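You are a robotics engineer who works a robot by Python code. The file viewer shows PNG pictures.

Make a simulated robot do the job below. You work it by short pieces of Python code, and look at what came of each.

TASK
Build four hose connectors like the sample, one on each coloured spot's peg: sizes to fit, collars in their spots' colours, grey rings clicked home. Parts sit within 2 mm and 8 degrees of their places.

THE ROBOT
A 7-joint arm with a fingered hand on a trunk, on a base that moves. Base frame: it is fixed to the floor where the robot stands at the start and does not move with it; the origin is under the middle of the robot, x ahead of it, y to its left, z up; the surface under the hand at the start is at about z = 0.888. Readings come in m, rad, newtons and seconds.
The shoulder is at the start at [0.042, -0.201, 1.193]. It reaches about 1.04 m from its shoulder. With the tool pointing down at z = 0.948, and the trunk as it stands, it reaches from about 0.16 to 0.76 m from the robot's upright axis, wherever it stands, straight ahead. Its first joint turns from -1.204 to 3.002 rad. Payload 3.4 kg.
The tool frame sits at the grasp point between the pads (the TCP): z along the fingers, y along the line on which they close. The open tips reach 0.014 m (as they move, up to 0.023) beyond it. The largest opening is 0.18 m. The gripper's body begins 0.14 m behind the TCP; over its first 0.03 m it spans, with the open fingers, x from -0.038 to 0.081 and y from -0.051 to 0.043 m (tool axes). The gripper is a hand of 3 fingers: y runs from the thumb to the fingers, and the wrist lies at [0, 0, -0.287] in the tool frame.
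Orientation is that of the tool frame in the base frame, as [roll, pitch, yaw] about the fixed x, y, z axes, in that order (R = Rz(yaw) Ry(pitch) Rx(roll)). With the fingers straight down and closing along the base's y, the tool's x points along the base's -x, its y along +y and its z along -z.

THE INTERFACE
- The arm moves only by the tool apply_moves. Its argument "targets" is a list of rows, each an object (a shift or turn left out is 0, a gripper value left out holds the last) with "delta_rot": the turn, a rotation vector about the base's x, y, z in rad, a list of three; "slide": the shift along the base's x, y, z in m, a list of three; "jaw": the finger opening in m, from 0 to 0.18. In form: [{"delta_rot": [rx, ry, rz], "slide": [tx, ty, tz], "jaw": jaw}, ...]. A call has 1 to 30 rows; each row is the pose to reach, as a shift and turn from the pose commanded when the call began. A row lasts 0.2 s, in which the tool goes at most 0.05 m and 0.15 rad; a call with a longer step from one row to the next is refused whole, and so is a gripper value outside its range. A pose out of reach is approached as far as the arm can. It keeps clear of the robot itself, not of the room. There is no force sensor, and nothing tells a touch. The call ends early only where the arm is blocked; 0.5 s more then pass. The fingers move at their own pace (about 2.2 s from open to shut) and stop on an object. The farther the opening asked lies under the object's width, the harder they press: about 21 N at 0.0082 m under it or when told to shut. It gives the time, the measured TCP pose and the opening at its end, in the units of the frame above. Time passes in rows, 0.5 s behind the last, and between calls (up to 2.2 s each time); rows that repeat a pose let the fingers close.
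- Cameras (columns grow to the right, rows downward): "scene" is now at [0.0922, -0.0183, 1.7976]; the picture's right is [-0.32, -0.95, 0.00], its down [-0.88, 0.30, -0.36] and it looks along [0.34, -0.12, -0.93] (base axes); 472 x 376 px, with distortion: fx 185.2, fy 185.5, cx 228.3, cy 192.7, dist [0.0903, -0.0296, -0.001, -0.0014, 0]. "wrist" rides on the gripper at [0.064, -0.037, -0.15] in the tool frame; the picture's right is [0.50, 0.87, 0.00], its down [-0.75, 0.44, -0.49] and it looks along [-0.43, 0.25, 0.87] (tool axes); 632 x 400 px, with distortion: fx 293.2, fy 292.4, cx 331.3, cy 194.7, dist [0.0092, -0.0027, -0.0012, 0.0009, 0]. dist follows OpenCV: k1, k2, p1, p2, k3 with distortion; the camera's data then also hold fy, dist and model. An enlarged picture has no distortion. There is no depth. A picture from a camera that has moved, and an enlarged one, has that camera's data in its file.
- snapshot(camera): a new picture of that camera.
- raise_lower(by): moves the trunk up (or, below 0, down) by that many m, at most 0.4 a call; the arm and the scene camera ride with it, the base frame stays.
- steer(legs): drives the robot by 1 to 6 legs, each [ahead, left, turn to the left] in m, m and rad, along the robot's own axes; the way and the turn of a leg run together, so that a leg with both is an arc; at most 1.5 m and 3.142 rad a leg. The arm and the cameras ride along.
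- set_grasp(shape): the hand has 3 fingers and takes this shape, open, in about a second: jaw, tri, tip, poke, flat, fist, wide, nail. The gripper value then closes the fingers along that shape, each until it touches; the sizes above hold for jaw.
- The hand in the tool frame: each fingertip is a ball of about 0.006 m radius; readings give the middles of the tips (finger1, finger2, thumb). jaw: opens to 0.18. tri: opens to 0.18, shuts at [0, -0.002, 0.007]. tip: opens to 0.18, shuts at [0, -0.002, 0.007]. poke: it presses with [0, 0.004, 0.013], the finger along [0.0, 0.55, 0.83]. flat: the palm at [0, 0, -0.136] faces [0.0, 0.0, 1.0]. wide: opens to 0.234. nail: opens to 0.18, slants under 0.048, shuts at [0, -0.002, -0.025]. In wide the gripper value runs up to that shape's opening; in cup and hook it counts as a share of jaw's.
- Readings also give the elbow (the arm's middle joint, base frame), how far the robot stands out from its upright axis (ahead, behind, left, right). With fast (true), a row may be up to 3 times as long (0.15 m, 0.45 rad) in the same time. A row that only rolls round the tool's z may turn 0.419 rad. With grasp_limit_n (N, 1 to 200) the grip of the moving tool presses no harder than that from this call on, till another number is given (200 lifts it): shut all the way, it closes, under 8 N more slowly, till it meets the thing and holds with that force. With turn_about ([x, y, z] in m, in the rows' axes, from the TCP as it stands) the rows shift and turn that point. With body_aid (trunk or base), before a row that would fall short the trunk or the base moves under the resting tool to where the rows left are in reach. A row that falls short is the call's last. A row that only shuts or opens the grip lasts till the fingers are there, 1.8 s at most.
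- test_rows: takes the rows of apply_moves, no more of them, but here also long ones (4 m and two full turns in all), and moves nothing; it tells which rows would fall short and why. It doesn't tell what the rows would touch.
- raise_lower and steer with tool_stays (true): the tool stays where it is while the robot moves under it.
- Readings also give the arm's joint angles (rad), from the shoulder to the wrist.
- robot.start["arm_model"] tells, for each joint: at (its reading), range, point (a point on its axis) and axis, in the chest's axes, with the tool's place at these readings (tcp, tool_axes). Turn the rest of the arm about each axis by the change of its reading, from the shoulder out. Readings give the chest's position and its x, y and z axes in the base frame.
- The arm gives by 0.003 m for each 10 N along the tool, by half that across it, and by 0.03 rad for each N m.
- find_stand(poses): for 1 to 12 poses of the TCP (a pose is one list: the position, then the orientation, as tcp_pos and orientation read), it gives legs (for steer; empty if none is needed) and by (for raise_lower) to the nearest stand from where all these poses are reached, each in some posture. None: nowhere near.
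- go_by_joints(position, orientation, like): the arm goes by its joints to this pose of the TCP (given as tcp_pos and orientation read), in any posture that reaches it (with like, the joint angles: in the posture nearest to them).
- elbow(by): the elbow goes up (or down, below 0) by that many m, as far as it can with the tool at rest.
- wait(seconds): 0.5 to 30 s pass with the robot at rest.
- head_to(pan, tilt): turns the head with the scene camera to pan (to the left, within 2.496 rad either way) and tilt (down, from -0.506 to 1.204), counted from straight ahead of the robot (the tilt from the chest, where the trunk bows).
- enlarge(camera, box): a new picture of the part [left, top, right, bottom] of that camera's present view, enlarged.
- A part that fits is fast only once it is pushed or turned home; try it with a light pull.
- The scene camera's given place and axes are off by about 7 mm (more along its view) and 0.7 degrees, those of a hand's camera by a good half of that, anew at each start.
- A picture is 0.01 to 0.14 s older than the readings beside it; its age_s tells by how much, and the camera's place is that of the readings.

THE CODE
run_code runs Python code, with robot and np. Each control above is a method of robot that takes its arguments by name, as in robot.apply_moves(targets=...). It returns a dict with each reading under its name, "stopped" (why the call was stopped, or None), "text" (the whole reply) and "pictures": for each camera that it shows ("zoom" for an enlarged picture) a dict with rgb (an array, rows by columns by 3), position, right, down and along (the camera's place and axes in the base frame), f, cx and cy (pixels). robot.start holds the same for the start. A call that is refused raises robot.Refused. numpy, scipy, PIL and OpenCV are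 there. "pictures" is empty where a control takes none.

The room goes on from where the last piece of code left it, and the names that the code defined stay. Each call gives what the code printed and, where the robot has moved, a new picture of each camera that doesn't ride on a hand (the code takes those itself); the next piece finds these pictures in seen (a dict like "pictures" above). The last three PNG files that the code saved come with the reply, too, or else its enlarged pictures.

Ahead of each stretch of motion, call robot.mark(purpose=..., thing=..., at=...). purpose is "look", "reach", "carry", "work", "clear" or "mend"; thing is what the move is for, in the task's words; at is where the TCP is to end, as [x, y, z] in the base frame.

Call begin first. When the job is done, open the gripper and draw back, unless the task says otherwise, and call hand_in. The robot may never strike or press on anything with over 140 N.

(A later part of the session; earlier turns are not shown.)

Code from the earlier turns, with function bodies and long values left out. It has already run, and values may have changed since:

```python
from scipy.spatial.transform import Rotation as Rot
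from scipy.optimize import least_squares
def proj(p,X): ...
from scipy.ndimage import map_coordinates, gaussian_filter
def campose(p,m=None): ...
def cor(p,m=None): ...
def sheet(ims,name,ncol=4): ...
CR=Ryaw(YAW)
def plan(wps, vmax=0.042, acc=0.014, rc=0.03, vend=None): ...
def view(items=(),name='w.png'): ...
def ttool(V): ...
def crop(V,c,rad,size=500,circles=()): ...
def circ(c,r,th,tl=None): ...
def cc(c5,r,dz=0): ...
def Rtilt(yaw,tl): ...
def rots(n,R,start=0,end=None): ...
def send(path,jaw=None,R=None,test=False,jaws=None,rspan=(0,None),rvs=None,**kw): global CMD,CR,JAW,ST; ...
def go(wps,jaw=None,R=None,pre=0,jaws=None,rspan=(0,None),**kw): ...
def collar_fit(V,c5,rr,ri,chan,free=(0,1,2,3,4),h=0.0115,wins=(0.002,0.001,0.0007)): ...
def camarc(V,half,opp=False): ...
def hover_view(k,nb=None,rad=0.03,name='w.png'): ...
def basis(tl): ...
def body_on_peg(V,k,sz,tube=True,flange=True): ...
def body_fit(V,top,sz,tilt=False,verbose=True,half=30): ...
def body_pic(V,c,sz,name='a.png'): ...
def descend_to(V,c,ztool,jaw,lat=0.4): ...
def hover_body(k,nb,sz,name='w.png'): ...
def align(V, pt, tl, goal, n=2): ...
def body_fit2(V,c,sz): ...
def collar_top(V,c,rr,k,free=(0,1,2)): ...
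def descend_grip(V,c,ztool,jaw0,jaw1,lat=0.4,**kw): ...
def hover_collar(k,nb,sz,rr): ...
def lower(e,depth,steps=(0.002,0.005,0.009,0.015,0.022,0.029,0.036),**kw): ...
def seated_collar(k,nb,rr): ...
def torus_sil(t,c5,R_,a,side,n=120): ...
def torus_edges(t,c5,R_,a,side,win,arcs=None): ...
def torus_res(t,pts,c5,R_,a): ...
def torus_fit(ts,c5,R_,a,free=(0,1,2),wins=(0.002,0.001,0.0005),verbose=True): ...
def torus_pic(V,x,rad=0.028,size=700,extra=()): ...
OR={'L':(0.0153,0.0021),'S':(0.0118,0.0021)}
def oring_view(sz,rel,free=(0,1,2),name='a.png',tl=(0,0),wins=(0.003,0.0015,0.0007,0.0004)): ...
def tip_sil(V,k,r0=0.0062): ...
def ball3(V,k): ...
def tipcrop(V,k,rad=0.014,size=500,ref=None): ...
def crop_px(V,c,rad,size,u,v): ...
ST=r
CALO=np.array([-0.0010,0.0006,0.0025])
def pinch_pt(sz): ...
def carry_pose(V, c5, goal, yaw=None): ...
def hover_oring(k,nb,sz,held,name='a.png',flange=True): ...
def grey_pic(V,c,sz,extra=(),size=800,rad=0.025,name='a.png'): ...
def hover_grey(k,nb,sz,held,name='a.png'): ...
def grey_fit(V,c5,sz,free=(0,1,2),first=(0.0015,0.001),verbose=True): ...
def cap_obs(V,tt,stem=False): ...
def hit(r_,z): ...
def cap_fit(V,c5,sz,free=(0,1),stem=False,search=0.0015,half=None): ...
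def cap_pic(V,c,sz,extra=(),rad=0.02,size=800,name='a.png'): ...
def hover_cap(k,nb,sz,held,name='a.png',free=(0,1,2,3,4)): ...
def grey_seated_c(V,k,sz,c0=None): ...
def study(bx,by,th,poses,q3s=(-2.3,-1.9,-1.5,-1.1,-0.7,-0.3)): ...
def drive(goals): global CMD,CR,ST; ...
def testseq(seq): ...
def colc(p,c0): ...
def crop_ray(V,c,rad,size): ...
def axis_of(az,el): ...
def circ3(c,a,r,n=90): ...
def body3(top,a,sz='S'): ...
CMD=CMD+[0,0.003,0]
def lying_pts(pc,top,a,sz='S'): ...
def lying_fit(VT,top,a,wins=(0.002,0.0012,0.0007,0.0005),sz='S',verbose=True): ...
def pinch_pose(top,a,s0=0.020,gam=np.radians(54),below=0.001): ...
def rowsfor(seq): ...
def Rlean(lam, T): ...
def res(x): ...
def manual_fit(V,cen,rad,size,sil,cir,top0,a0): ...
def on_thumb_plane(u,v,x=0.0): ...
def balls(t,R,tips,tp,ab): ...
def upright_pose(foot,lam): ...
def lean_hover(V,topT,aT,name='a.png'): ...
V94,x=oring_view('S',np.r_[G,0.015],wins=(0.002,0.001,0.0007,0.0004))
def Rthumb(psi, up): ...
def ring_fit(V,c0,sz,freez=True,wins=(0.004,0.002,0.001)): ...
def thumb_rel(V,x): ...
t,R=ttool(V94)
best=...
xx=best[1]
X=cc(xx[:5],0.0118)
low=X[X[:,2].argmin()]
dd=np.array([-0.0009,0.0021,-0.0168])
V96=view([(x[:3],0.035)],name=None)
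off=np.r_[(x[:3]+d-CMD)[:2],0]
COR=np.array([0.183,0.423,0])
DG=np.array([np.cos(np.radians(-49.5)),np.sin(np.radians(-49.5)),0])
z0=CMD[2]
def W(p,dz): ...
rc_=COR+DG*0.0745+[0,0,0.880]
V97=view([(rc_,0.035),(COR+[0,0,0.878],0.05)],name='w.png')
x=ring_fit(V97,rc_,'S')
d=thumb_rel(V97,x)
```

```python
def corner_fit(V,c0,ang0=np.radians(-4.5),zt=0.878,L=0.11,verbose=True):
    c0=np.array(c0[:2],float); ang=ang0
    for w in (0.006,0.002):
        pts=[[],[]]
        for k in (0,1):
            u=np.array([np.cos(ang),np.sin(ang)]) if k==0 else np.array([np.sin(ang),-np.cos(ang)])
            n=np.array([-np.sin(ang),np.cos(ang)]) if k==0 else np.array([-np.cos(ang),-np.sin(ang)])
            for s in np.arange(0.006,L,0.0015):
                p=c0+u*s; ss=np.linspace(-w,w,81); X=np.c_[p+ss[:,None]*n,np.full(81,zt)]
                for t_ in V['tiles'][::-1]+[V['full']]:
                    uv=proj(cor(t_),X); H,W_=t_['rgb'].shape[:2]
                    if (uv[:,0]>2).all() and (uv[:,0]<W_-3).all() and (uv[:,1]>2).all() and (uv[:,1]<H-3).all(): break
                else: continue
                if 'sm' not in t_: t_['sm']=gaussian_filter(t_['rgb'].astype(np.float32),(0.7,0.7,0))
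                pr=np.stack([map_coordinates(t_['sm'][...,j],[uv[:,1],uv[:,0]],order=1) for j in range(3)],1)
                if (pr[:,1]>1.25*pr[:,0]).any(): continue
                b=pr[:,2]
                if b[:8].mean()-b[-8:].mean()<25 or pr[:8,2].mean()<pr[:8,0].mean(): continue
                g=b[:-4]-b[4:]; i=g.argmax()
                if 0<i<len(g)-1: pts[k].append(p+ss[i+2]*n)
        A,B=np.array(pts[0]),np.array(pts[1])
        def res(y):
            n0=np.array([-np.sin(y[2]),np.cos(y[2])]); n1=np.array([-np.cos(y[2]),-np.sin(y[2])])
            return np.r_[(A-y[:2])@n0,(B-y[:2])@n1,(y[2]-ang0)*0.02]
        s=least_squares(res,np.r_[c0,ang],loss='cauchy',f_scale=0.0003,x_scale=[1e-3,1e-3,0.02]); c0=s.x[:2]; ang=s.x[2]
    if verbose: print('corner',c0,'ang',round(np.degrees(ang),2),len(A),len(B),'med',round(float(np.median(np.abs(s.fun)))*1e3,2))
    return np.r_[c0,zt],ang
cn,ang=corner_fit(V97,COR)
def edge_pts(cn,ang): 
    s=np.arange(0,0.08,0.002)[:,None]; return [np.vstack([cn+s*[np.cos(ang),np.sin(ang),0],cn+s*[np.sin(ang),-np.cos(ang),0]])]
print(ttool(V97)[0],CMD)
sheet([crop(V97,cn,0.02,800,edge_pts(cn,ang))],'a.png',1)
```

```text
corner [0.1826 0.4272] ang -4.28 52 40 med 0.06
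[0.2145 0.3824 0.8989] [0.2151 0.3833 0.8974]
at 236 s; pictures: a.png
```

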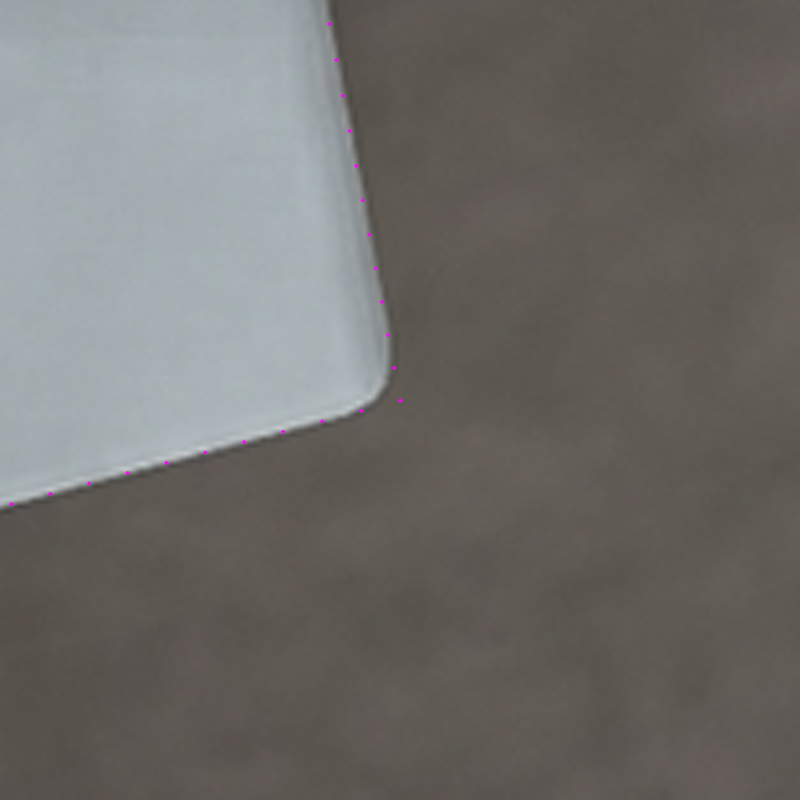

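```python
def box_corner(V,c0,rr=0.0035,**kw):
    cn,ang=corner_fit(V,c0,**kw); cam=campose(V['full'])[0]
    n0=np.array([-np.sin(ang),np.cos(ang),0]); n1=np.array([-np.cos(ang),-np.sin(ang),0]); out=cn.copy()
    for n in (n0,n1):
        th=np.arctan2((cn-cam)@n,cam[2]-cn[2])
        if th>0: out+=n*rr*(1-np.tan((np.pi/2-th)/2))
    dg=-(n0+n1)/np.sqrt(2); return out,dg,np.array([-dg[1],dg[0],0])
C,DG,LT=box_corner(V97,COR); print(C,DG)
th_=x[:3]+d; off=np.r_[(th_-CMD)[:2],0]; z0=CMD[2]-0.0028
goal_s=0.0118+0.0045
p1=W(x[:3]-DG*0.002,0.0062); p2=W(x[:3]-DG*0.001,0)
rows=[CMD+[0,0,0.003],(CMD+p1)/2+[0,0,0.002],p1,p2+[0,0,0.002],p2]
cs=CMD.copy(); CMD=p2; rest=plan([W(C+DG*0.06,0),W(C+DG*(goal_s-0.005+0.007),0)],vmax=0.014,acc=0.005,rc=0.015); CMD=cs
r=send(np.vstack([rows,rest]))
rc_=C+DG*(goal_s+0.007)+[0,0,0.002]
V98=view([(rc_,0.035),(C,0.06)],name='w.png')
x=ring_fit(V98,rc_,'S'); d=thumb_rel(V98,x)
C,DG,LT=box_corner(V98,C,zt=x[2]-0.0021); print('ring from corner: along',(x[:3]-C)@DG*1000,'across',(x[:3]-C)@LT*1000)
sheet([torus_pic(V98,x,0.035,800,edge_pts(C,np.arctan2(DG[1],DG[0])+np.pi/4))],'a.png',1)
```

```text
corner [0.1826 0.4272] ang -4.28 52 40 med 0.06
[0.1823 0.4289 0.878 ] [ 0.6523 -0.758  -0.    ]
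t 239.5 tcp [0.1865, 0.426, 0.8971] err mm [ 3.  -2.1  2.5] rot [-0.001 -0.006 -0.004] w 0.0273 q [ 0.9   0.26 -1.47  1.89 -2.2   1.62  2.78] 
c [0.1974 0.4091 0.8813] tilt [0. 0.] R,a [11.8  2.1] med 0.13 [37, 36]
thumb - ring centre [1.1 5.2 2.5] clearance -2.3
corner [0.1809 0.4272] ang -4.12 14 53 med 0.06
ring from corner: along 25.37372567053319 across -0.2590090601341847
at 239 s; pictures: scene, w.png, a.png
```

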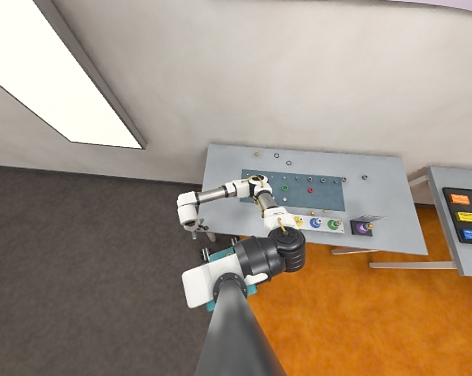

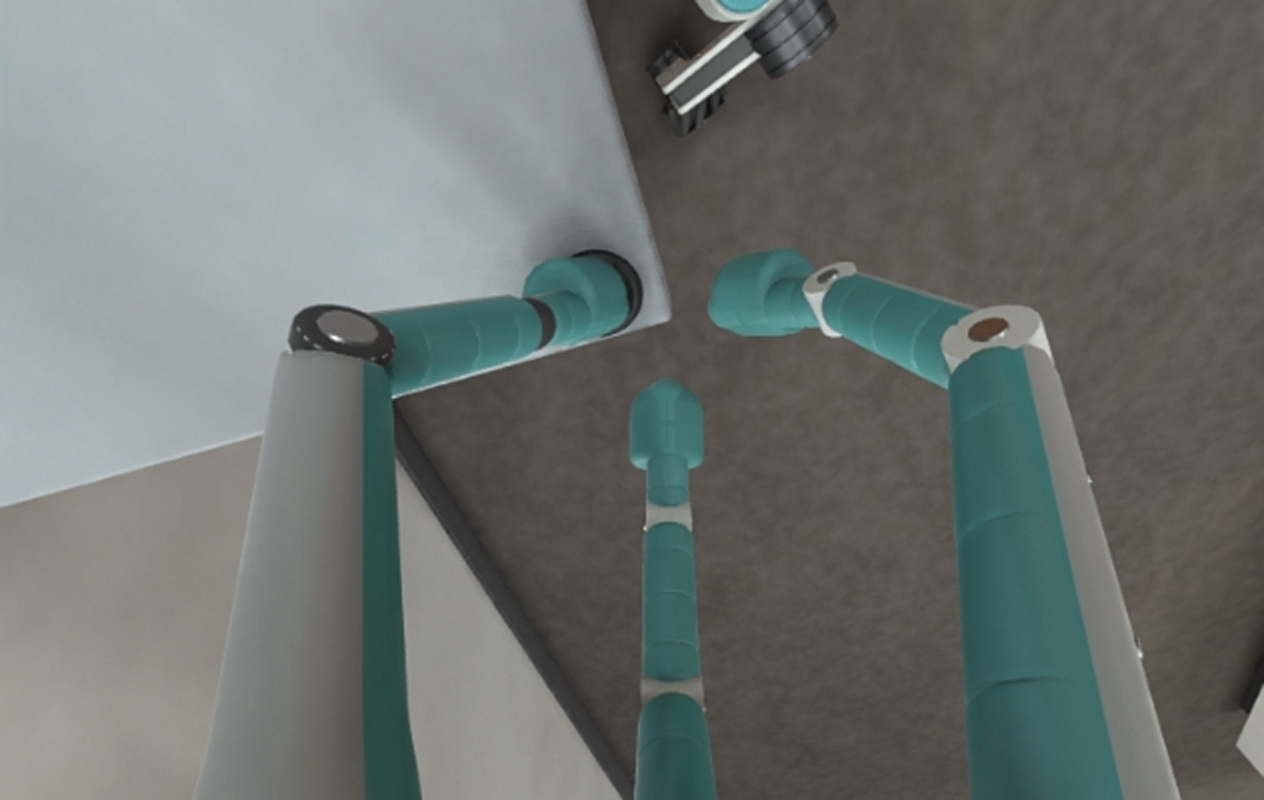

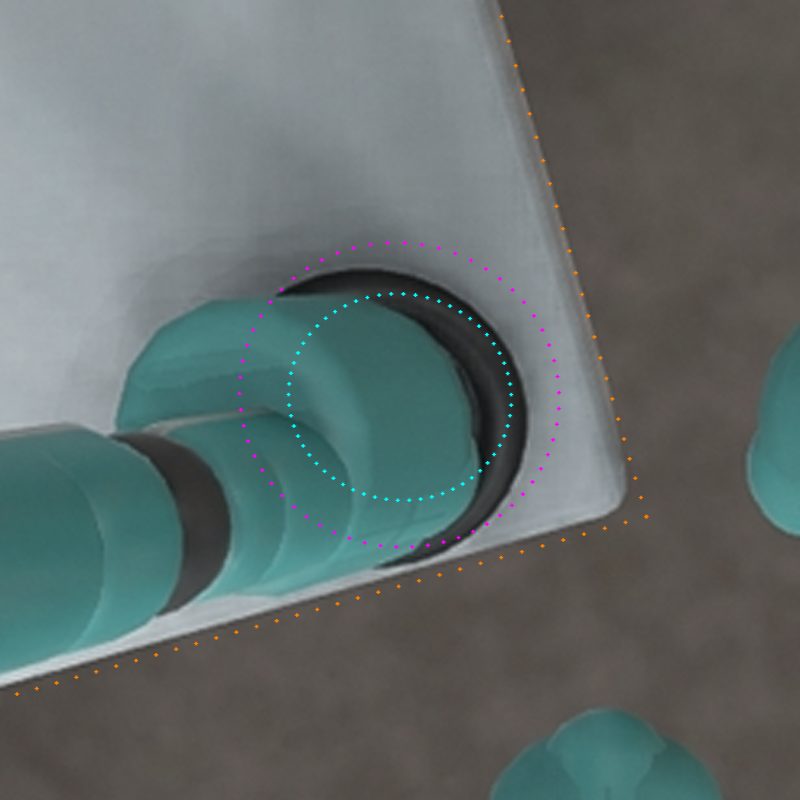

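```python
def ring_find(V,c0,sz,span=0.010,freez=False):
    tt=V['tiles'][0]; pc=cor(tt); rgb=gaussian_filter(tt['rgb'].astype(np.float32),(1,1,0)); R_,a=OR[sz]
    mx=rgb.max(2); mn=rgb.min(2); teal=(rgb[...,1]>1.3*rgb[...,0])
    neutral=(mx-mn<0.12*mx+3)&(rgb[...,0]<rgb[...,2]+3); ref=np.percentile(mx[~teal],85)
    S=np.where(teal,0,np.where(neutral&(mx<0.5*ref),1.,-1.)).astype(np.float32)
    th=np.linspace(0,2*np.pi,72,endpoint=False); band=np.vstack([circ(np.zeros(3),R_+k*a,th) for k in(-0.75,-0.25,0.25,0.75)]); best=None
    for dx in np.arange(-span,span+1e-6,0.0005):
        for dy in np.arange(-span,span+1e-6,0.0005):
            uv=proj(pc,band+np.array(c0)+[dx,dy,0]); sc=map_coordinates(S,[uv[:,1],uv[:,0]],order=0,mode='constant').sum()
            if best is None or sc>best[0]: best=(sc,dx,dy)
    x=torus_fit([tt],np.r_[np.array(c0)+[best[1],best[2],0],0,0],R_,a,free=(0,1,2) if freez else (0,1),wins=(0.0008,0.0005,0.0004))
    return x
t,R=ttool(V98); zr=(t+R@(np.array(ST['fingertips'][2])+CALO))[2]-0.0045; print(t,zr,ST['fingertips'])
for z_ in (zr,0.880):
    x=ring_find(V98,np.r_[0.2,0.411,z_],'S'); d=thumb_rel(V98,x)
    C,DG,LT=box_corner(V98,C,zt=x[2]-0.0021); print('ring from corner: along',(x[:3]-C)@DG*1000,'across',(x[:3]-C)@LT*1000)
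sheet([torus_pic(V98,x,0.035,800,edge_pts(C,np.arctan2(DG[1],DG[0])+np.pi/4))],'a.png',1)
```

```text
[0.1851 0.4276 0.8961] 0.8793035078831154 [[0.0183, 0.0102, 0.007], [-0.0182, 0.01, 0.0078], [-0.0006, -0.0203, 0.0084]]
c [0.201  0.4109 0.8793] tilt [0. 0.] R,a [11.8  2.1] med 0.034 [69, 14]
thumb - ring centre [-2.5  3.3  4.5] clearance -0.3
corner [0.1811 0.4281] ang -4.12 14 53 med 0.07
ring from corner: along 26.946902136071454 across 2.901137862421084
c [0.2009 0.4106 0.88  ] tilt [0. 0.] R,a [11.8  2.1] med 0.032 [70, 13]
thumb - ring centre [-2.4  3.6  3.8] clearance -1.0
corner [0.181  0.4278] ang -4.16 15 53 med 0.05
ring from corner: along 26.867980153999778 across 2.9538382697256274
at 239 s; pictures: a.png
```

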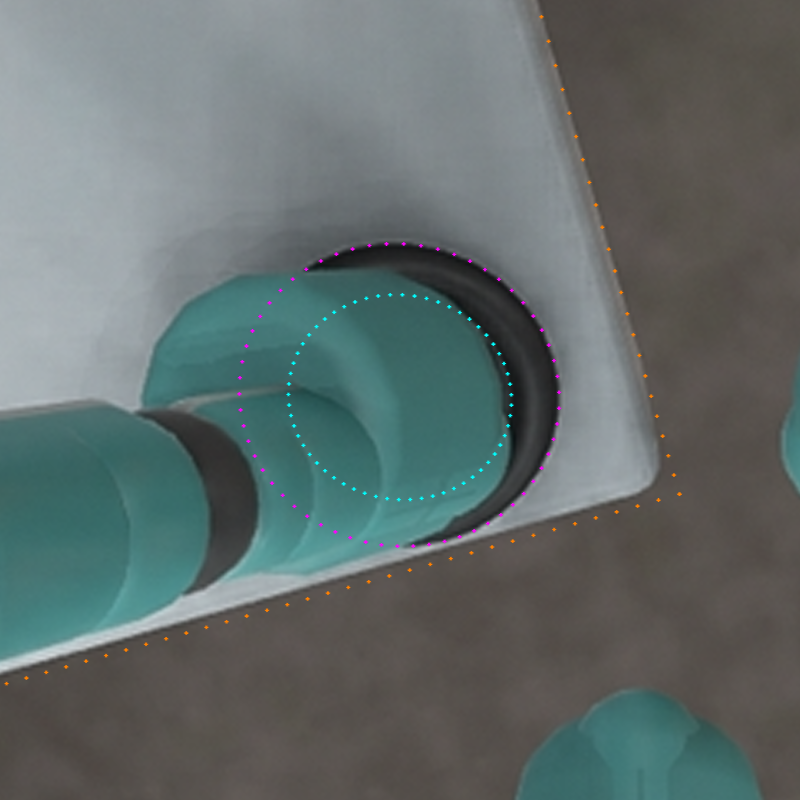

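```python
def ring_corner(sz,guess,name='a.png',span=0.008):
    global C,DG,LT
    V=view([(guess,0.035),(C,0.07)],name=None)
    x=ring_find(V,guess,sz,span); d=thumb_rel(V,x)
    C,DG,LT=box_corner(V,C,zt=x[2]-0.0021); print('ring from corner: along',round((x[:3]-C)@DG*1000,1),'across',round((x[:3]-C)@LT*1000,1),'thumb: along',round((x[:3]+d-C)@DG*1000,1),'across',round((x[:3]+d-C)@LT*1000,1))
    if name: sheet([torus_pic(V,x,0.035,800,edge_pts(C,np.arctan2(DG[1],DG[0])+np.pi/4))],name,1)
    return V,x,d
dd=-DG*0.0075-LT*0.004+[0,0,0.0012]
r=send([CMD+dd*0.25+[0,0,0.0005],CMD+dd*0.65+[0,0,0.0003],CMD+dd])
V99,x,d=ring_corner('S',np.r_[(x[:3]+dd)[:2],0.8797])
```

```text
t 240.4 tcp [0.1778, 0.4299, 0.8954] err mm [ 2.3 -1.2 -0.4] rot [ 0.003 -0.    -0.006] w 0.0289 q [ 0.89  0.24 -1.48  1.9  -2.2   1.62  2.79] 
c [0.1941 0.417  0.8797] tilt [0. 0.] R,a [11.8  2.1] med 0.041 [60, 0]
thumb - ring centre [-4.3  1.1  6.3] clearance 1.5
Traceback (most recent call last):
  File "code159", line 5, in ring_corner
    C,DG,LT=box_corner(V,C,zt=x[2]-0.0021); print('ring from corner: along',round((x[:3]-C)@DG*1000,1),'across',round((x[:3]-C)@LT*1000,1),'thumb: along',round((x[:3]+d-C)@DG*1000,1),'across',round((x[:3]+d-C)@LT*1000,1))
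            ~~~~~~~~~~^^^^^^^^^^^^^^^^^^^^
  File "code157", line 2, in box_corner
    cn,ang=corner_fit(V,c0,**kw); cam=campose(V['full'])[0]
           ~~~~~~~~~~^^^^^^^^^^^
  File "code156", line 25, in corner_fit
    s=least_squares(res,np.r_[c0,ang],loss='cauchy',f_scale=0.0003,x_scale=[1e-3,1e-3,0.02]); c0=s.x[:2]; ang=s.x[2]
  File "code156", line 24, in res
    return np.r_[(A-y[:2])@n0,(B-y[:2])@n1,(y[2]-ang0)*0.02]
                  ~^~~~~~
ValueError: operands could not be broadcast together with shapes (0,) (2,)
at 240 s; pictures: scene, 735_zoom.png, 736_zoom.png
```

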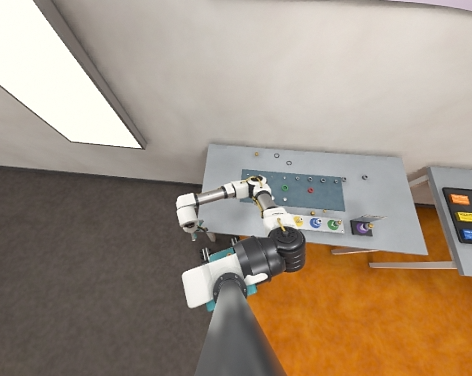

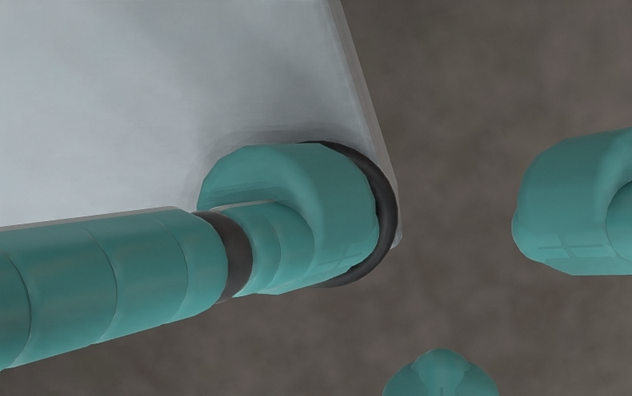

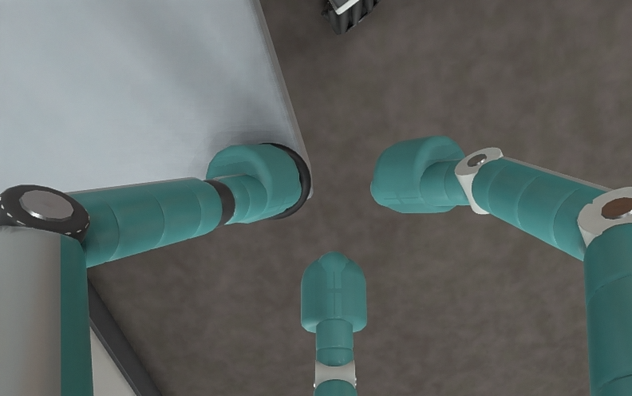

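```python
gs=np.array([0.1941,0.417,0.8797])
V99=view([(gs,0.035),(gs+[-0.01,0.005,0],0.02),(np.array([0.30,0.42,0.878]),0.05)],name='w.png')
x=ring_find(V99,gs,'S',0.003); d=thumb_rel(V99,x)
print(campose(V99['full'])[0],campose(V98['full'])[0],campose(V97['full'])[0])
C98=box_corner(V98,COR+[0,0.004,0],zt=0.8776)[0]
im=crop(V99,gs+[-0.004,0.004,0],0.022,900,edge_pts(C98,np.radians(-4.2)))
sheet([(255*(im/255.)**0.7).astype(np.uint8)],'a.png',1)
```

```text
c [0.1941 0.417  0.8797] tilt [0. 0.] R,a [11.8  2.1] med 0.038 [60, 0]
thumb - ring centre [-4.3  1.1  6.3] clearance 1.5
[0.1623 0.3542 1.0475] [0.1702 0.3505 1.0473] [0.1998 0.305  1.05  ]
corner [0.1811 0.4279] ang -4.15 15 53 med 0.05
at 240 s; pictures: w.png, a.png
```

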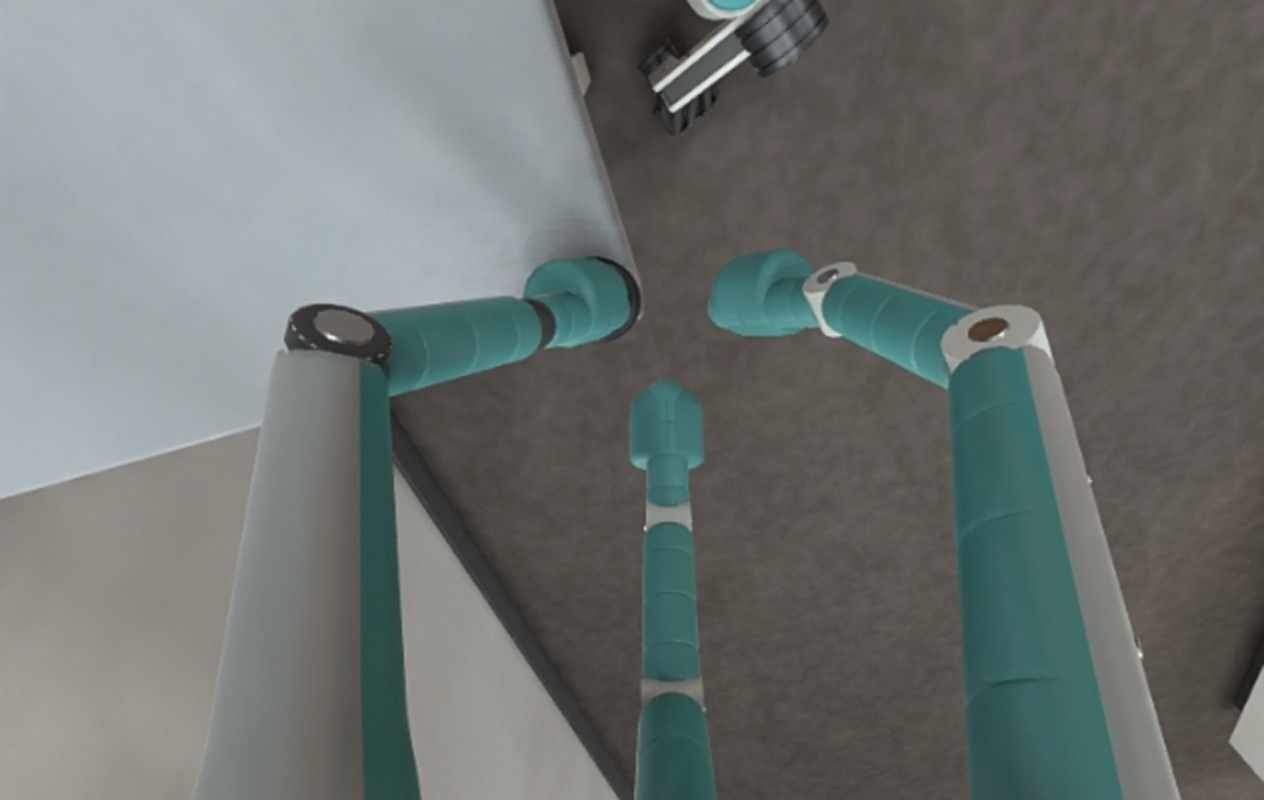

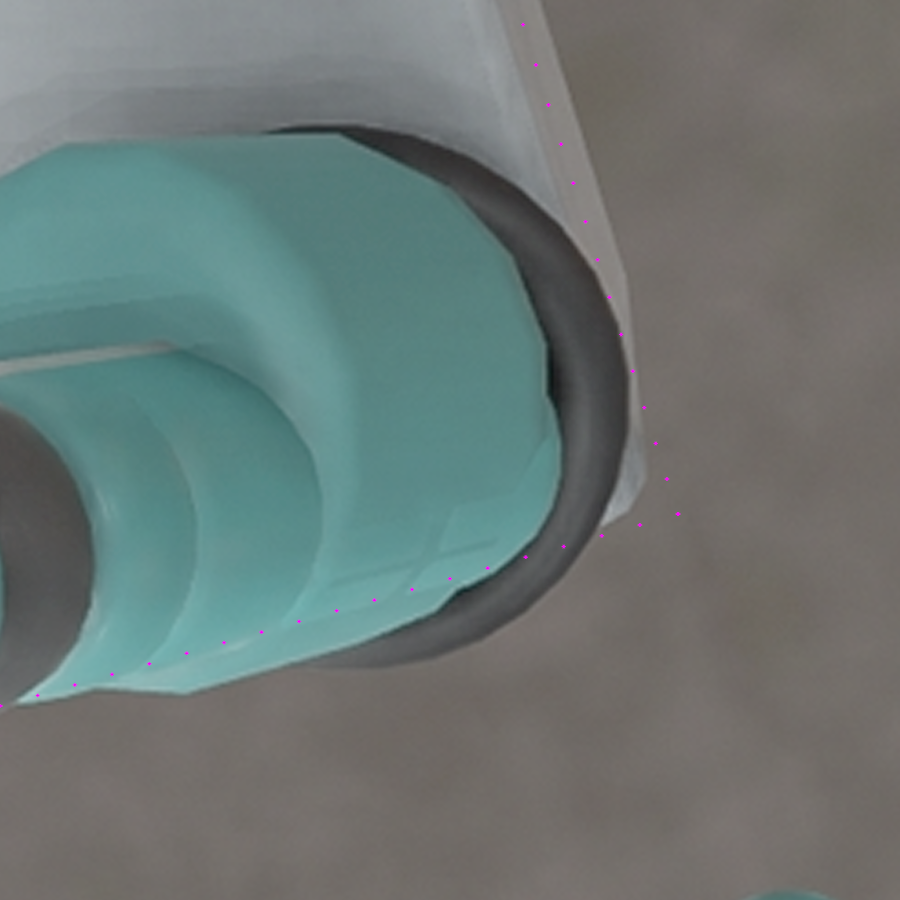

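```python
C=np.array([0.1825,0.4298,0.8776]); a_=np.radians(-4.2)-np.pi/4; DG=np.array([np.cos(a_),np.sin(a_),0]); LT=np.array([-DG[1],DG[0],0])
PSI=a_+np.pi/2; RPN=Rthumb(PSI,0.17)
def corner_pinch(sz,x,C):
    R_=OR[sz][0]; s=(x[:3]-C)@DG; D=R_+0.00844
    al=np.arcsin((s+0.0079+0.0006+0.5*abs((x[:3]-C)@LT))/D/np.sqrt(2))-np.pi/4
    L=D*np.cos(al); pw=x[:3]-DG*D*np.sin(al)+[0,0,0.001]
    pt=np.array([0,L/np.sqrt(3),0.007])+CALO
    print('alpha',round(np.degrees(al),1),'contact opening',round(2*(L/0.866-0.006),4))
    return pw-RPN@pt,2*(L/0.866-0.006)
xg=x.copy(); xg[:3]-=DG*0.001
pP,wc=corner_pinch('S',xg,C); t,R=ttool(V99)
tg=CMD+(pP-t)+[0,0,0.009]
robot.mark(purpose='reach',thing='small O-ring at the table corner',at=[float(a) for a in tg-[0,0,0.009]])
c0=CMD-DG*0.0011
cs=CMD.copy(); CMD=c0; rest=plan([c0+[0,0,0.011]+DG*0.002,tg+[0,0,0.006],tg],vmax=0.014,acc=0.006,rc=0.008); CMD=cs
path=np.vstack([[c0],[c0],rest]); print(len(path),send(path,R=RPN,rspan=(3,None),test=True))
r=send(path,R=RPN,rspan=(3,None),jaws=[None]*4+[0.043]*20)
V100=view([(xg[:3],0.035),(C,0.07)],name='w.png')
x=ring_find(V100,xg[:3],'S',0.005,freez=True)
C100=box_corner(V100,C,zt=x[2]-0.0021)[0]; print(campose(V100['full'])[0],C100,(x[:3]-C100)@DG,(x[:3]-C100)@LT)
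sheet([torus_pic(V100,x,0.035,900,edge_pts(C100,np.radians(-4.2)))],'a.png',1)
```

```text
alpha 15.8 contact opening 0.033
7 every row is in reach
t 243.3 tcp [0.1942, 0.4117, 0.8996] err mm [-0.1 -1.2 -0.8] rot [ 0.006 -0.002 -0.009] w 0.0434 q [ 0.95  0.13 -1.54  1.84 -2.24  1.83  2.87] 
c [0.1942 0.4159 0.8791] tilt [0. 0.] R,a [11.8  2.1] med 0.08 [117, 120]
corner [0.1806 0.4271] ang -4.07 62 7 med 0.05
[0.1568 0.3628 1.0582] [0.1807 0.4282 0.877 ] 0.01809956816463254 0.002164804725438219
at 243 s; pictures: scene, w.png, a.png
```

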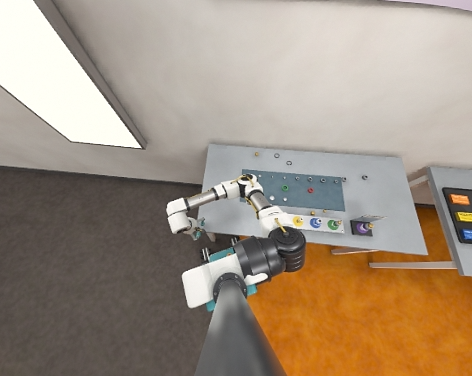

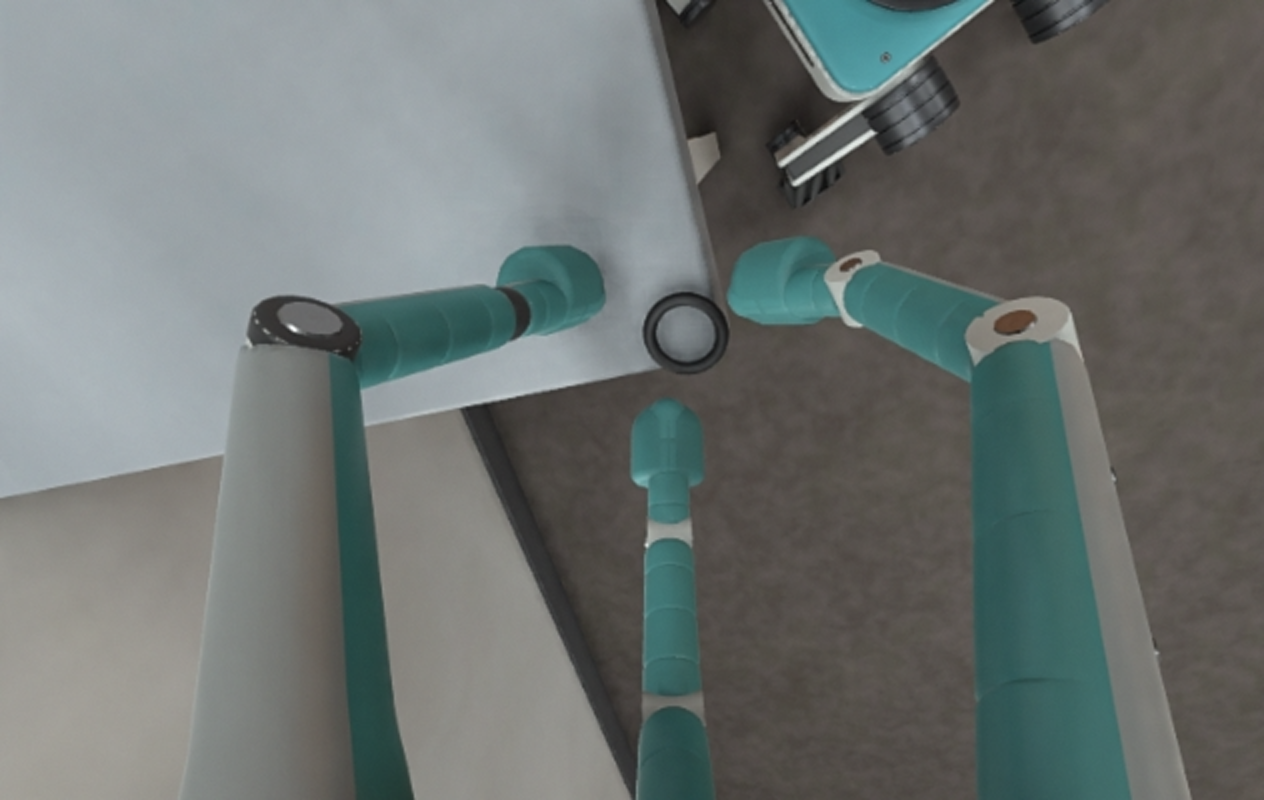

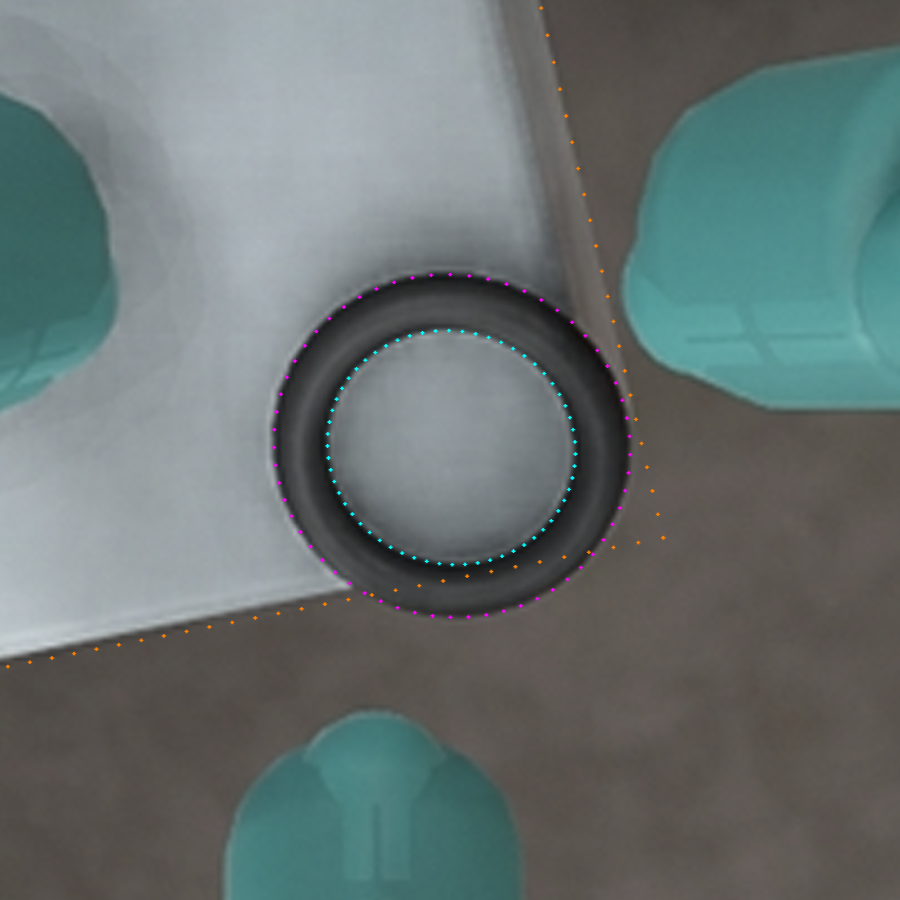

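```python
def box_corner(V,c0,rr=0.0035,**kw):
    cn,ang=corner_fit(V,c0,**kw); cam=campose(V['full'])[0]
    n0=np.array([-np.sin(ang),np.cos(ang),0]); n1=np.array([-np.cos(ang),-np.sin(ang),0]); out=cn.copy()
    for n in (n0,n1):
        u=(cn-cam)@n; h=cam[2]-cn[2]; th=np.arctan2(u,h)
        out+=n*rr*(1-np.tan((np.pi/2-th)/2)) if th>0 else n*u*0.028/h
    dg=-(n0+n1)/np.sqrt(2); return out,dg,np.array([-dg[1],dg[0],0])
C=box_corner(V100,C,zt=x[2]-0.0021)[0]; print(C,(x[:3]-C)@DG,(x[:3]-C)@LT)
t,R=ttool(V100); pP,wc=corner_pinch('S',x,C); dd=pP-t; print(dd*1000,Rot.from_matrix(R@RPN.T).as_rotvec())
r=send([CMD+dd*[0.8,0.8,0.3],CMD+dd*[1,1,0.75],CMD+dd])
def pinch_check(sz,guess,name='a.png'):
    V=view([(guess,0.035),(C,0.07)],name=None); x=ring_find(V,guess,sz,0.004,freez=True); t,R=ttool(V)
    for f in ST['fingertips']:
        b=t+R@(np.array(f)+CALO)-x[:3]; print('ball from ring centre: along',round(b@DG*1000,1),'across',round(b@LT*1000,1),'up',round(b[2]*1000,1))
    sheet([torus_pic(V,x,0.035,800)],name,1); return V,x
xo=x.copy(); V101,x=pinch_check('S',x[:3]); t,R=ttool(V101)
pP,wc=corner_pinch('S',x,C+x[:3]-xo[:3]); print('left',(pP-t)*1000,(pP-t)@DG*1000,(pP-t)@LT*1000)
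```

```text
corner [0.1806 0.4271] ang -4.07 62 7 med 0.05
[0.1837 0.428  0.877 ] 0.01600405675007799 6.005771161385965e-05
alpha 14.0 contact opening 0.0334
[ 1.042  -1.1137 -8.3922] [ 0.0067 -0.002  -0.0082]
t 244.3 tcp [0.1968, 0.4111, 0.891] err mm [ 1.4 -0.7 -1. ] rot [ 0.005 -0.004 -0.009] w 0.0434 q [ 0.94  0.13 -1.55  1.82 -2.25  1.81  2.86] 
c [0.1929 0.4158 0.8798] tilt [0. 0.] R,a [11.8  2.1] med 0.074 [112, 117]
ball from ring centre: along -7.1 across -24.0 up 1.3
ball from ring centre: along -7.3 across 24.8 up 0.7
ball from ring centre: along 34.1 across 0.4 up 7.3
alpha 14.0 contact opening 0.0334
left [-0.1338 -0.0505 -0.1578] -0.04920510426725928 -0.1342352102426124
at 244 s; pictures: scene, a.png
```

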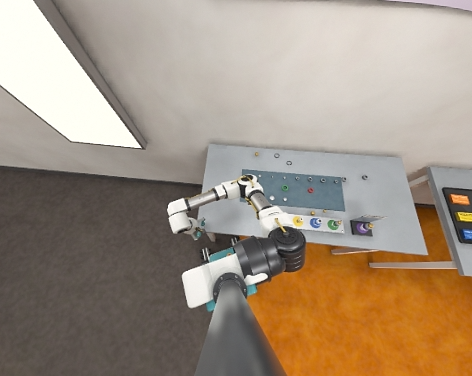

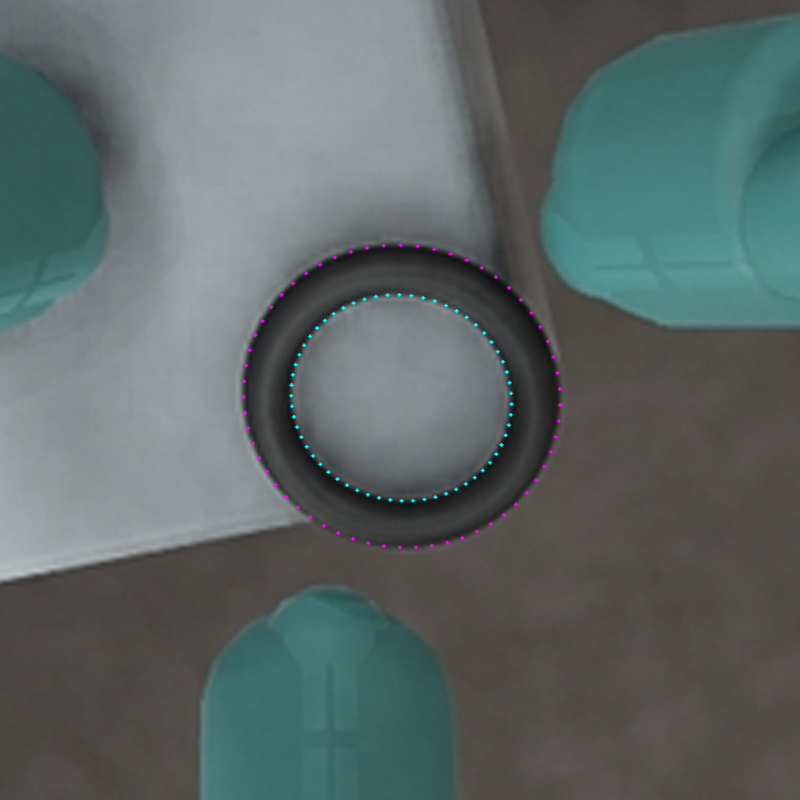

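```python
r=send([CMD,CMD],jaws=[0.028,0.028],grasp_limit_n=6)
print(r['fingertips'])
V102,x=pinch_check('S',x[:3])
x2=torus_fit([V102['tiles'][0]],x[:5],*OR['S'],free=(0,1,2,3,4),wins=(0.001,0.0006,0.0004))
```

```text
t 245.8 tcp [0.1969, 0.4106, 0.8912] err mm [ 1.5 -1.2 -0.8] rot [ 0.006 -0.002 -0.009] w 0.0274 q [ 0.94  0.13 -1.55  1.82 -2.25  1.81  2.86] 
[[0.0184, 0.0111, 0.0077], [-0.0179, 0.0104, 0.008], [0.0003, -0.0201, 0.0085]]
c [0.1943 0.414  0.8796] tilt [0. 0.] R,a [11.8  2.1] med 0.047 [100, 119]
ball from ring centre: along -7.9 across -19.0 up 0.0
ball from ring centre: along -6.8 across 17.3 up 0.1
ball from ring centre: along 23.2 across -1.2 up 4.5
c [0.1942 0.414  0.8798] tilt [0.2 0.2] R,a [11.8  2.1] med 0.051 [100, 119]
at 246 s; pictures: scene, a.png
```

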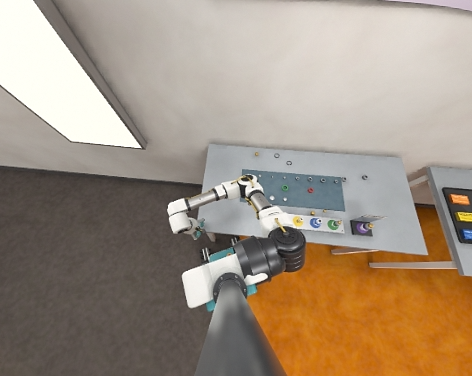

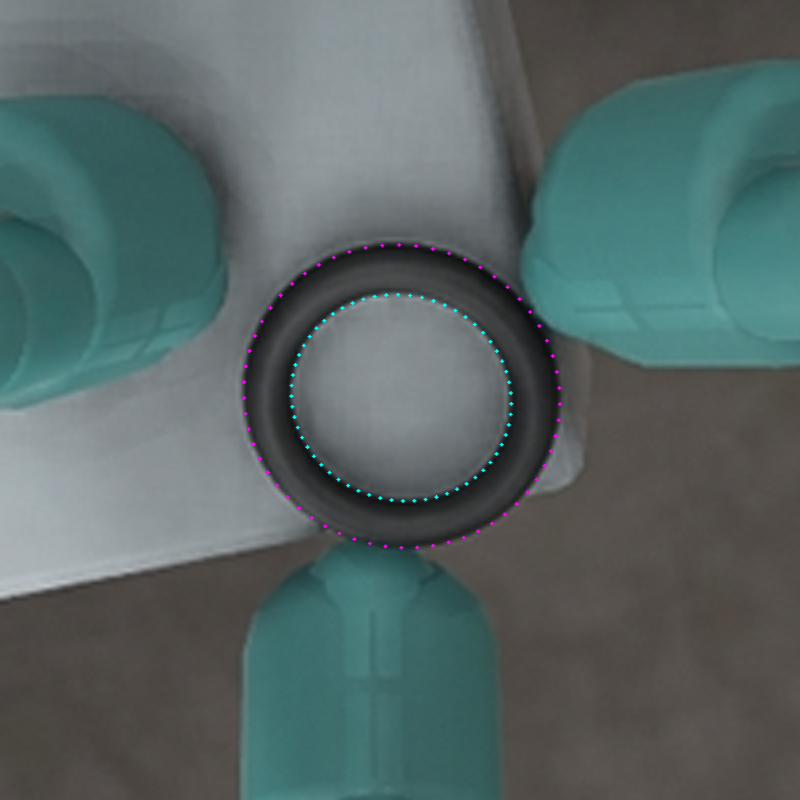

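```python
robot.mark(purpose='carry',thing='small O-ring to the yellow peg',at=[0.245,-0.18,0.955])
t,R=ttool(V102); relp=R.T@(x[:3]-t); print(relp*1000)
r=send([CMD+[0,0,0.0015]+DG*0.0005,CMD+[0,0,0.0035]+DG*0.0015,CMD+[0,0,0.0055]+DG*0.003])
print(r['fingertips'])
V103=view([(CMD+CR@relp,0.035)],name=None); t,R=ttool(V103)
sheet([torus_pic(V103,np.r_[t+R@relp,0,0,OR['S']],0.035,800)],'a.png',1)
```

```text
[-1.6952  4.131  11.6378]
t 246.9 tcp [0.1986, 0.4084, 0.896] err mm [ 1.3 -1.2 -1.5] rot [ 0.008 -0.004 -0.009] w 0.0263 q [ 0.95  0.14 -1.55  1.84 -2.24  1.82  2.86] 
[[0.0174, 0.0099, 0.0065], [-0.0185, 0.0098, 0.0082], [0.0003, -0.0201, 0.0085]]
at 247 s; pictures: scene, a.png
```

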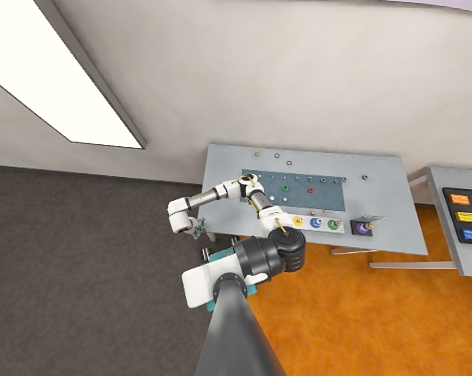

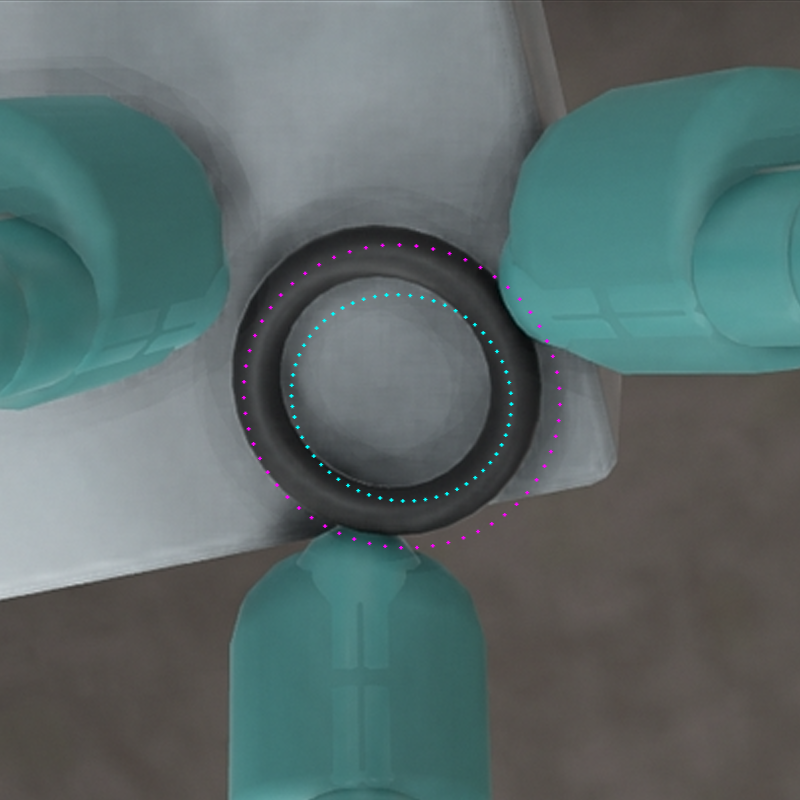

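```python
x=ring_find(V103,t+R@relp,'S',0.004,freez=True)
x2=torus_fit([V103['tiles'][0]],x[:5],*OR['S'],free=(0,1,2,3,4),wins=(0.001,0.0006,0.0004))
print('in tool',R.T@(x2[:3]-t)*1000,'tool',t)
X=cc(x2[:5],0.0118); X=circ(x2[:5],0.0118,np.linspace(0,2*np.pi,360))
for f in ST['fingertips']:
    b=t+R@(np.array(f)+CALO); dd=np.linalg.norm(X-b,axis=1); v=b-x2[:3]; print('along',round(v@DG*1000,1),'across',round(v@LT*1000,1),'up',round(v[2]*1000,1),'to cord',round(dd.min()*1000,1))
im=torus_pic(V103,x2,0.03,900)
sheet([(255*(im/255.)**0.7).astype(np.uint8)],'a.png',1)
```

```text
c [0.1985 0.4108 0.8828] tilt [0. 0.] R,a [11.8  2.1] med 0.145 [84, 99]
c [0.1988 0.4109 0.8826] tilt [ 5.6 -6.7] R,a [11.8  2.1] med 0.047 [93, 120]
in tool [-1.9202  2.618  13.7572] tool [0.1975 0.4094 0.8966]
along -8.7 across -18.3 up 3.3 to cord 8.8
along -8.0 across 17.6 up 1.9 to cord 7.7
along 21.4 across -1.4 up 6.3 to cord 12.7
at 247 s; pictures: a.png
```

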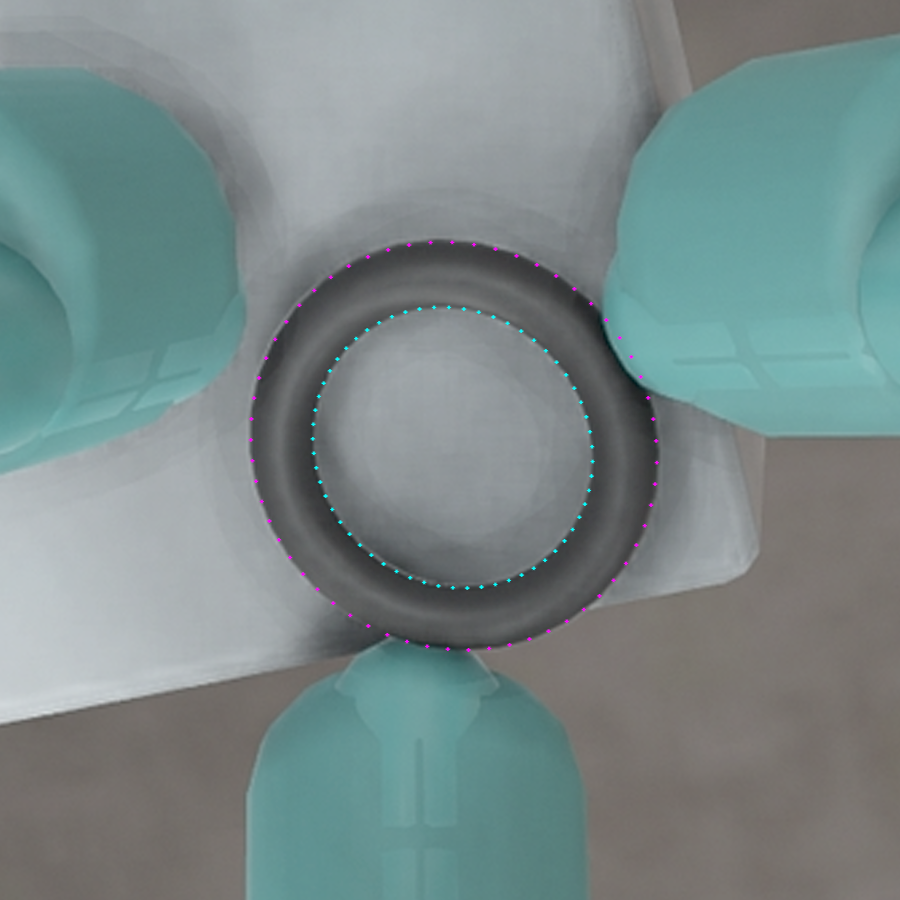

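```python
def contact_angles(V,x,sz):
    t,R=ttool(V); X=circ(x[:5],OR[sz][0],np.linspace(0,2*np.pi,720)); B_=[t+R@(np.array(f)+CALO) for f in V['st']['fingertips']]
    ax=(B_[0]-B_[1]); ax/=np.linalg.norm(ax); out=[]
    for b in B_[:2]:
        dd=np.linalg.norm(X-b,axis=1); n=(b-X[dd.argmin()])/dd.min(); out.append((round(dd.min()*1000,1),np.round(np.degrees(np.arcsin((R.T@n)[1:])),1)))
    print('centre in tool',np.round(R.T@(x[:3]-t)*1000,1),'tilt in tool',np.round(np.degrees(R.T@basis(x[3:5])[:,2])[:2],1),'contacts (dist, angle y, z)',out,V['st']['fingertips'])
for nm in ('V42','V43','V44','V45','V46'):
    V=globals()[nm]; t,R=ttool(V); best=None
    for ty in (-0.3,0,0.3):
      for yy in (0.008,0.012,0.015):
        n=R@np.array([0,ty,-1.]); 
        try:
            xx=torus_fit([V['tiles'][0]],np.r_[t+R@np.array([-0.001,yy,0.0105]),n[:2]/n[2]],*OR['S'],free=(0,1,2,3,4),wins=(0.002,0.001,0.0005),verbose=False)
            sc=sum((np.abs(torus_res(V['tiles'][0],torus_edges(V['tiles'][0],xx[:5],xx[5],xx[6],sd,0.0004),xx[:5],xx[5],xx[6]))<0.0001).sum() for sd in (1,-1))
            if best is None or sc>best[0]: best=(sc,xx)
        except Exception as ex: pass
    print(nm,best[0],end=' '); contact_angles(V,best[1],'S')
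contact_angles(V102,torus_fit([V102['tiles'][0]],[0.1942,0.414,0.8798,0,0],*OR['S'],free=(0,1,2,3,4),wins=(0.0006,0.0004),verbose=False),'S')
contact_angles(V103,x2,'S')
```

```text
V42 201 centre in tool [-0.7 13.2 11.3] tilt in tool [-0.3 -0.5] contacts (dist, angle y, z) [(np.float64(11.2), array([-1. , -7.4])), (np.float64(12.2), array([ 1.4, -5.9]))] [[0.0232, 0.0121, 0.0073], [-0.0236, 0.0131, 0.0076], [0.0001, -0.0274, 0.0068]]
V43 182 centre in tool [-2.  10.8 11.1] tilt in tool [-2.4  1.5] contacts (dist, angle y, z) [(np.float64(8.7), array([-0.2, -8.7])), (np.float64(6.8), array([ -0.2, -16.2]))] [[0.0194, 0.0102, 0.0068], [-0.0193, 0.0101, 0.0072], [-0.0001, -0.0224, 0.0082]]
V44 169 centre in tool [-1.8 11.4 10.4] tilt in tool [-1.8  0.8] contacts (dist, angle y, z) [(np.float64(8.0), array([-0.7, -8.2])), (np.float64(6.9), array([-1.6, -9.2]))] [[0.019, 0.0104, 0.0064], [-0.0193, 0.0101, 0.0072], [-0.0001, -0.0224, 0.0082]]
V45 167 centre in tool [-1.3 11.6 10. ] tilt in tool [-3.   0.9] contacts (dist, angle y, z) [(np.float64(7.5), array([-1.6, -4. ])), (np.float64(7.4), array([ 1. , -4.3]))] [[0.019, 0.0104, 0.0064], [-0.0195, 0.0112, 0.0076], [-0.0001, -0.0224, 0.0082]]
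V46 72 centre in tool [-2.  11.5 11.1] tilt in tool [-6.8 -0.9] contacts (dist, angle y, z) [(np.float64(8.3), array([-1.2, -5.4])), (np.float64(6.8), array([  2.8, -22.1]))] [[0.019, 0.0104, 0.0064], [-0.019, 0.0119, 0.0074], [-0.0001, -0.0224, 0.0082]]
centre in tool [-1.6  4.1 11.4] tilt in tool [-0.7 -9.3] contacts (dist, angle y, z) [(np.float64(8.7), array([22.1, -2.5])), (np.float64(6.8), array([22.1, -3.1]))] [[0.0184, 0.0111, 0.0077], [-0.0179, 0.0104, 0.008], [0.0003, -0.0201, 0.0085]]
centre in tool [-1.9  2.6 13.8] tilt in tool [ -0.3 -17.8] contacts (dist, angle y, z) [(np.float64(8.8), array([ 19.6, -20.4])), (np.float64(7.7), array([ 22.2, -11.5]))] [[0.0174, 0.0099, 0.0065], [-0.0185, 0.0098, 0.0082], [0.0003, -0.0201, 0.0085]]
at 247 s; pictures: none, as the robot has not moved
```

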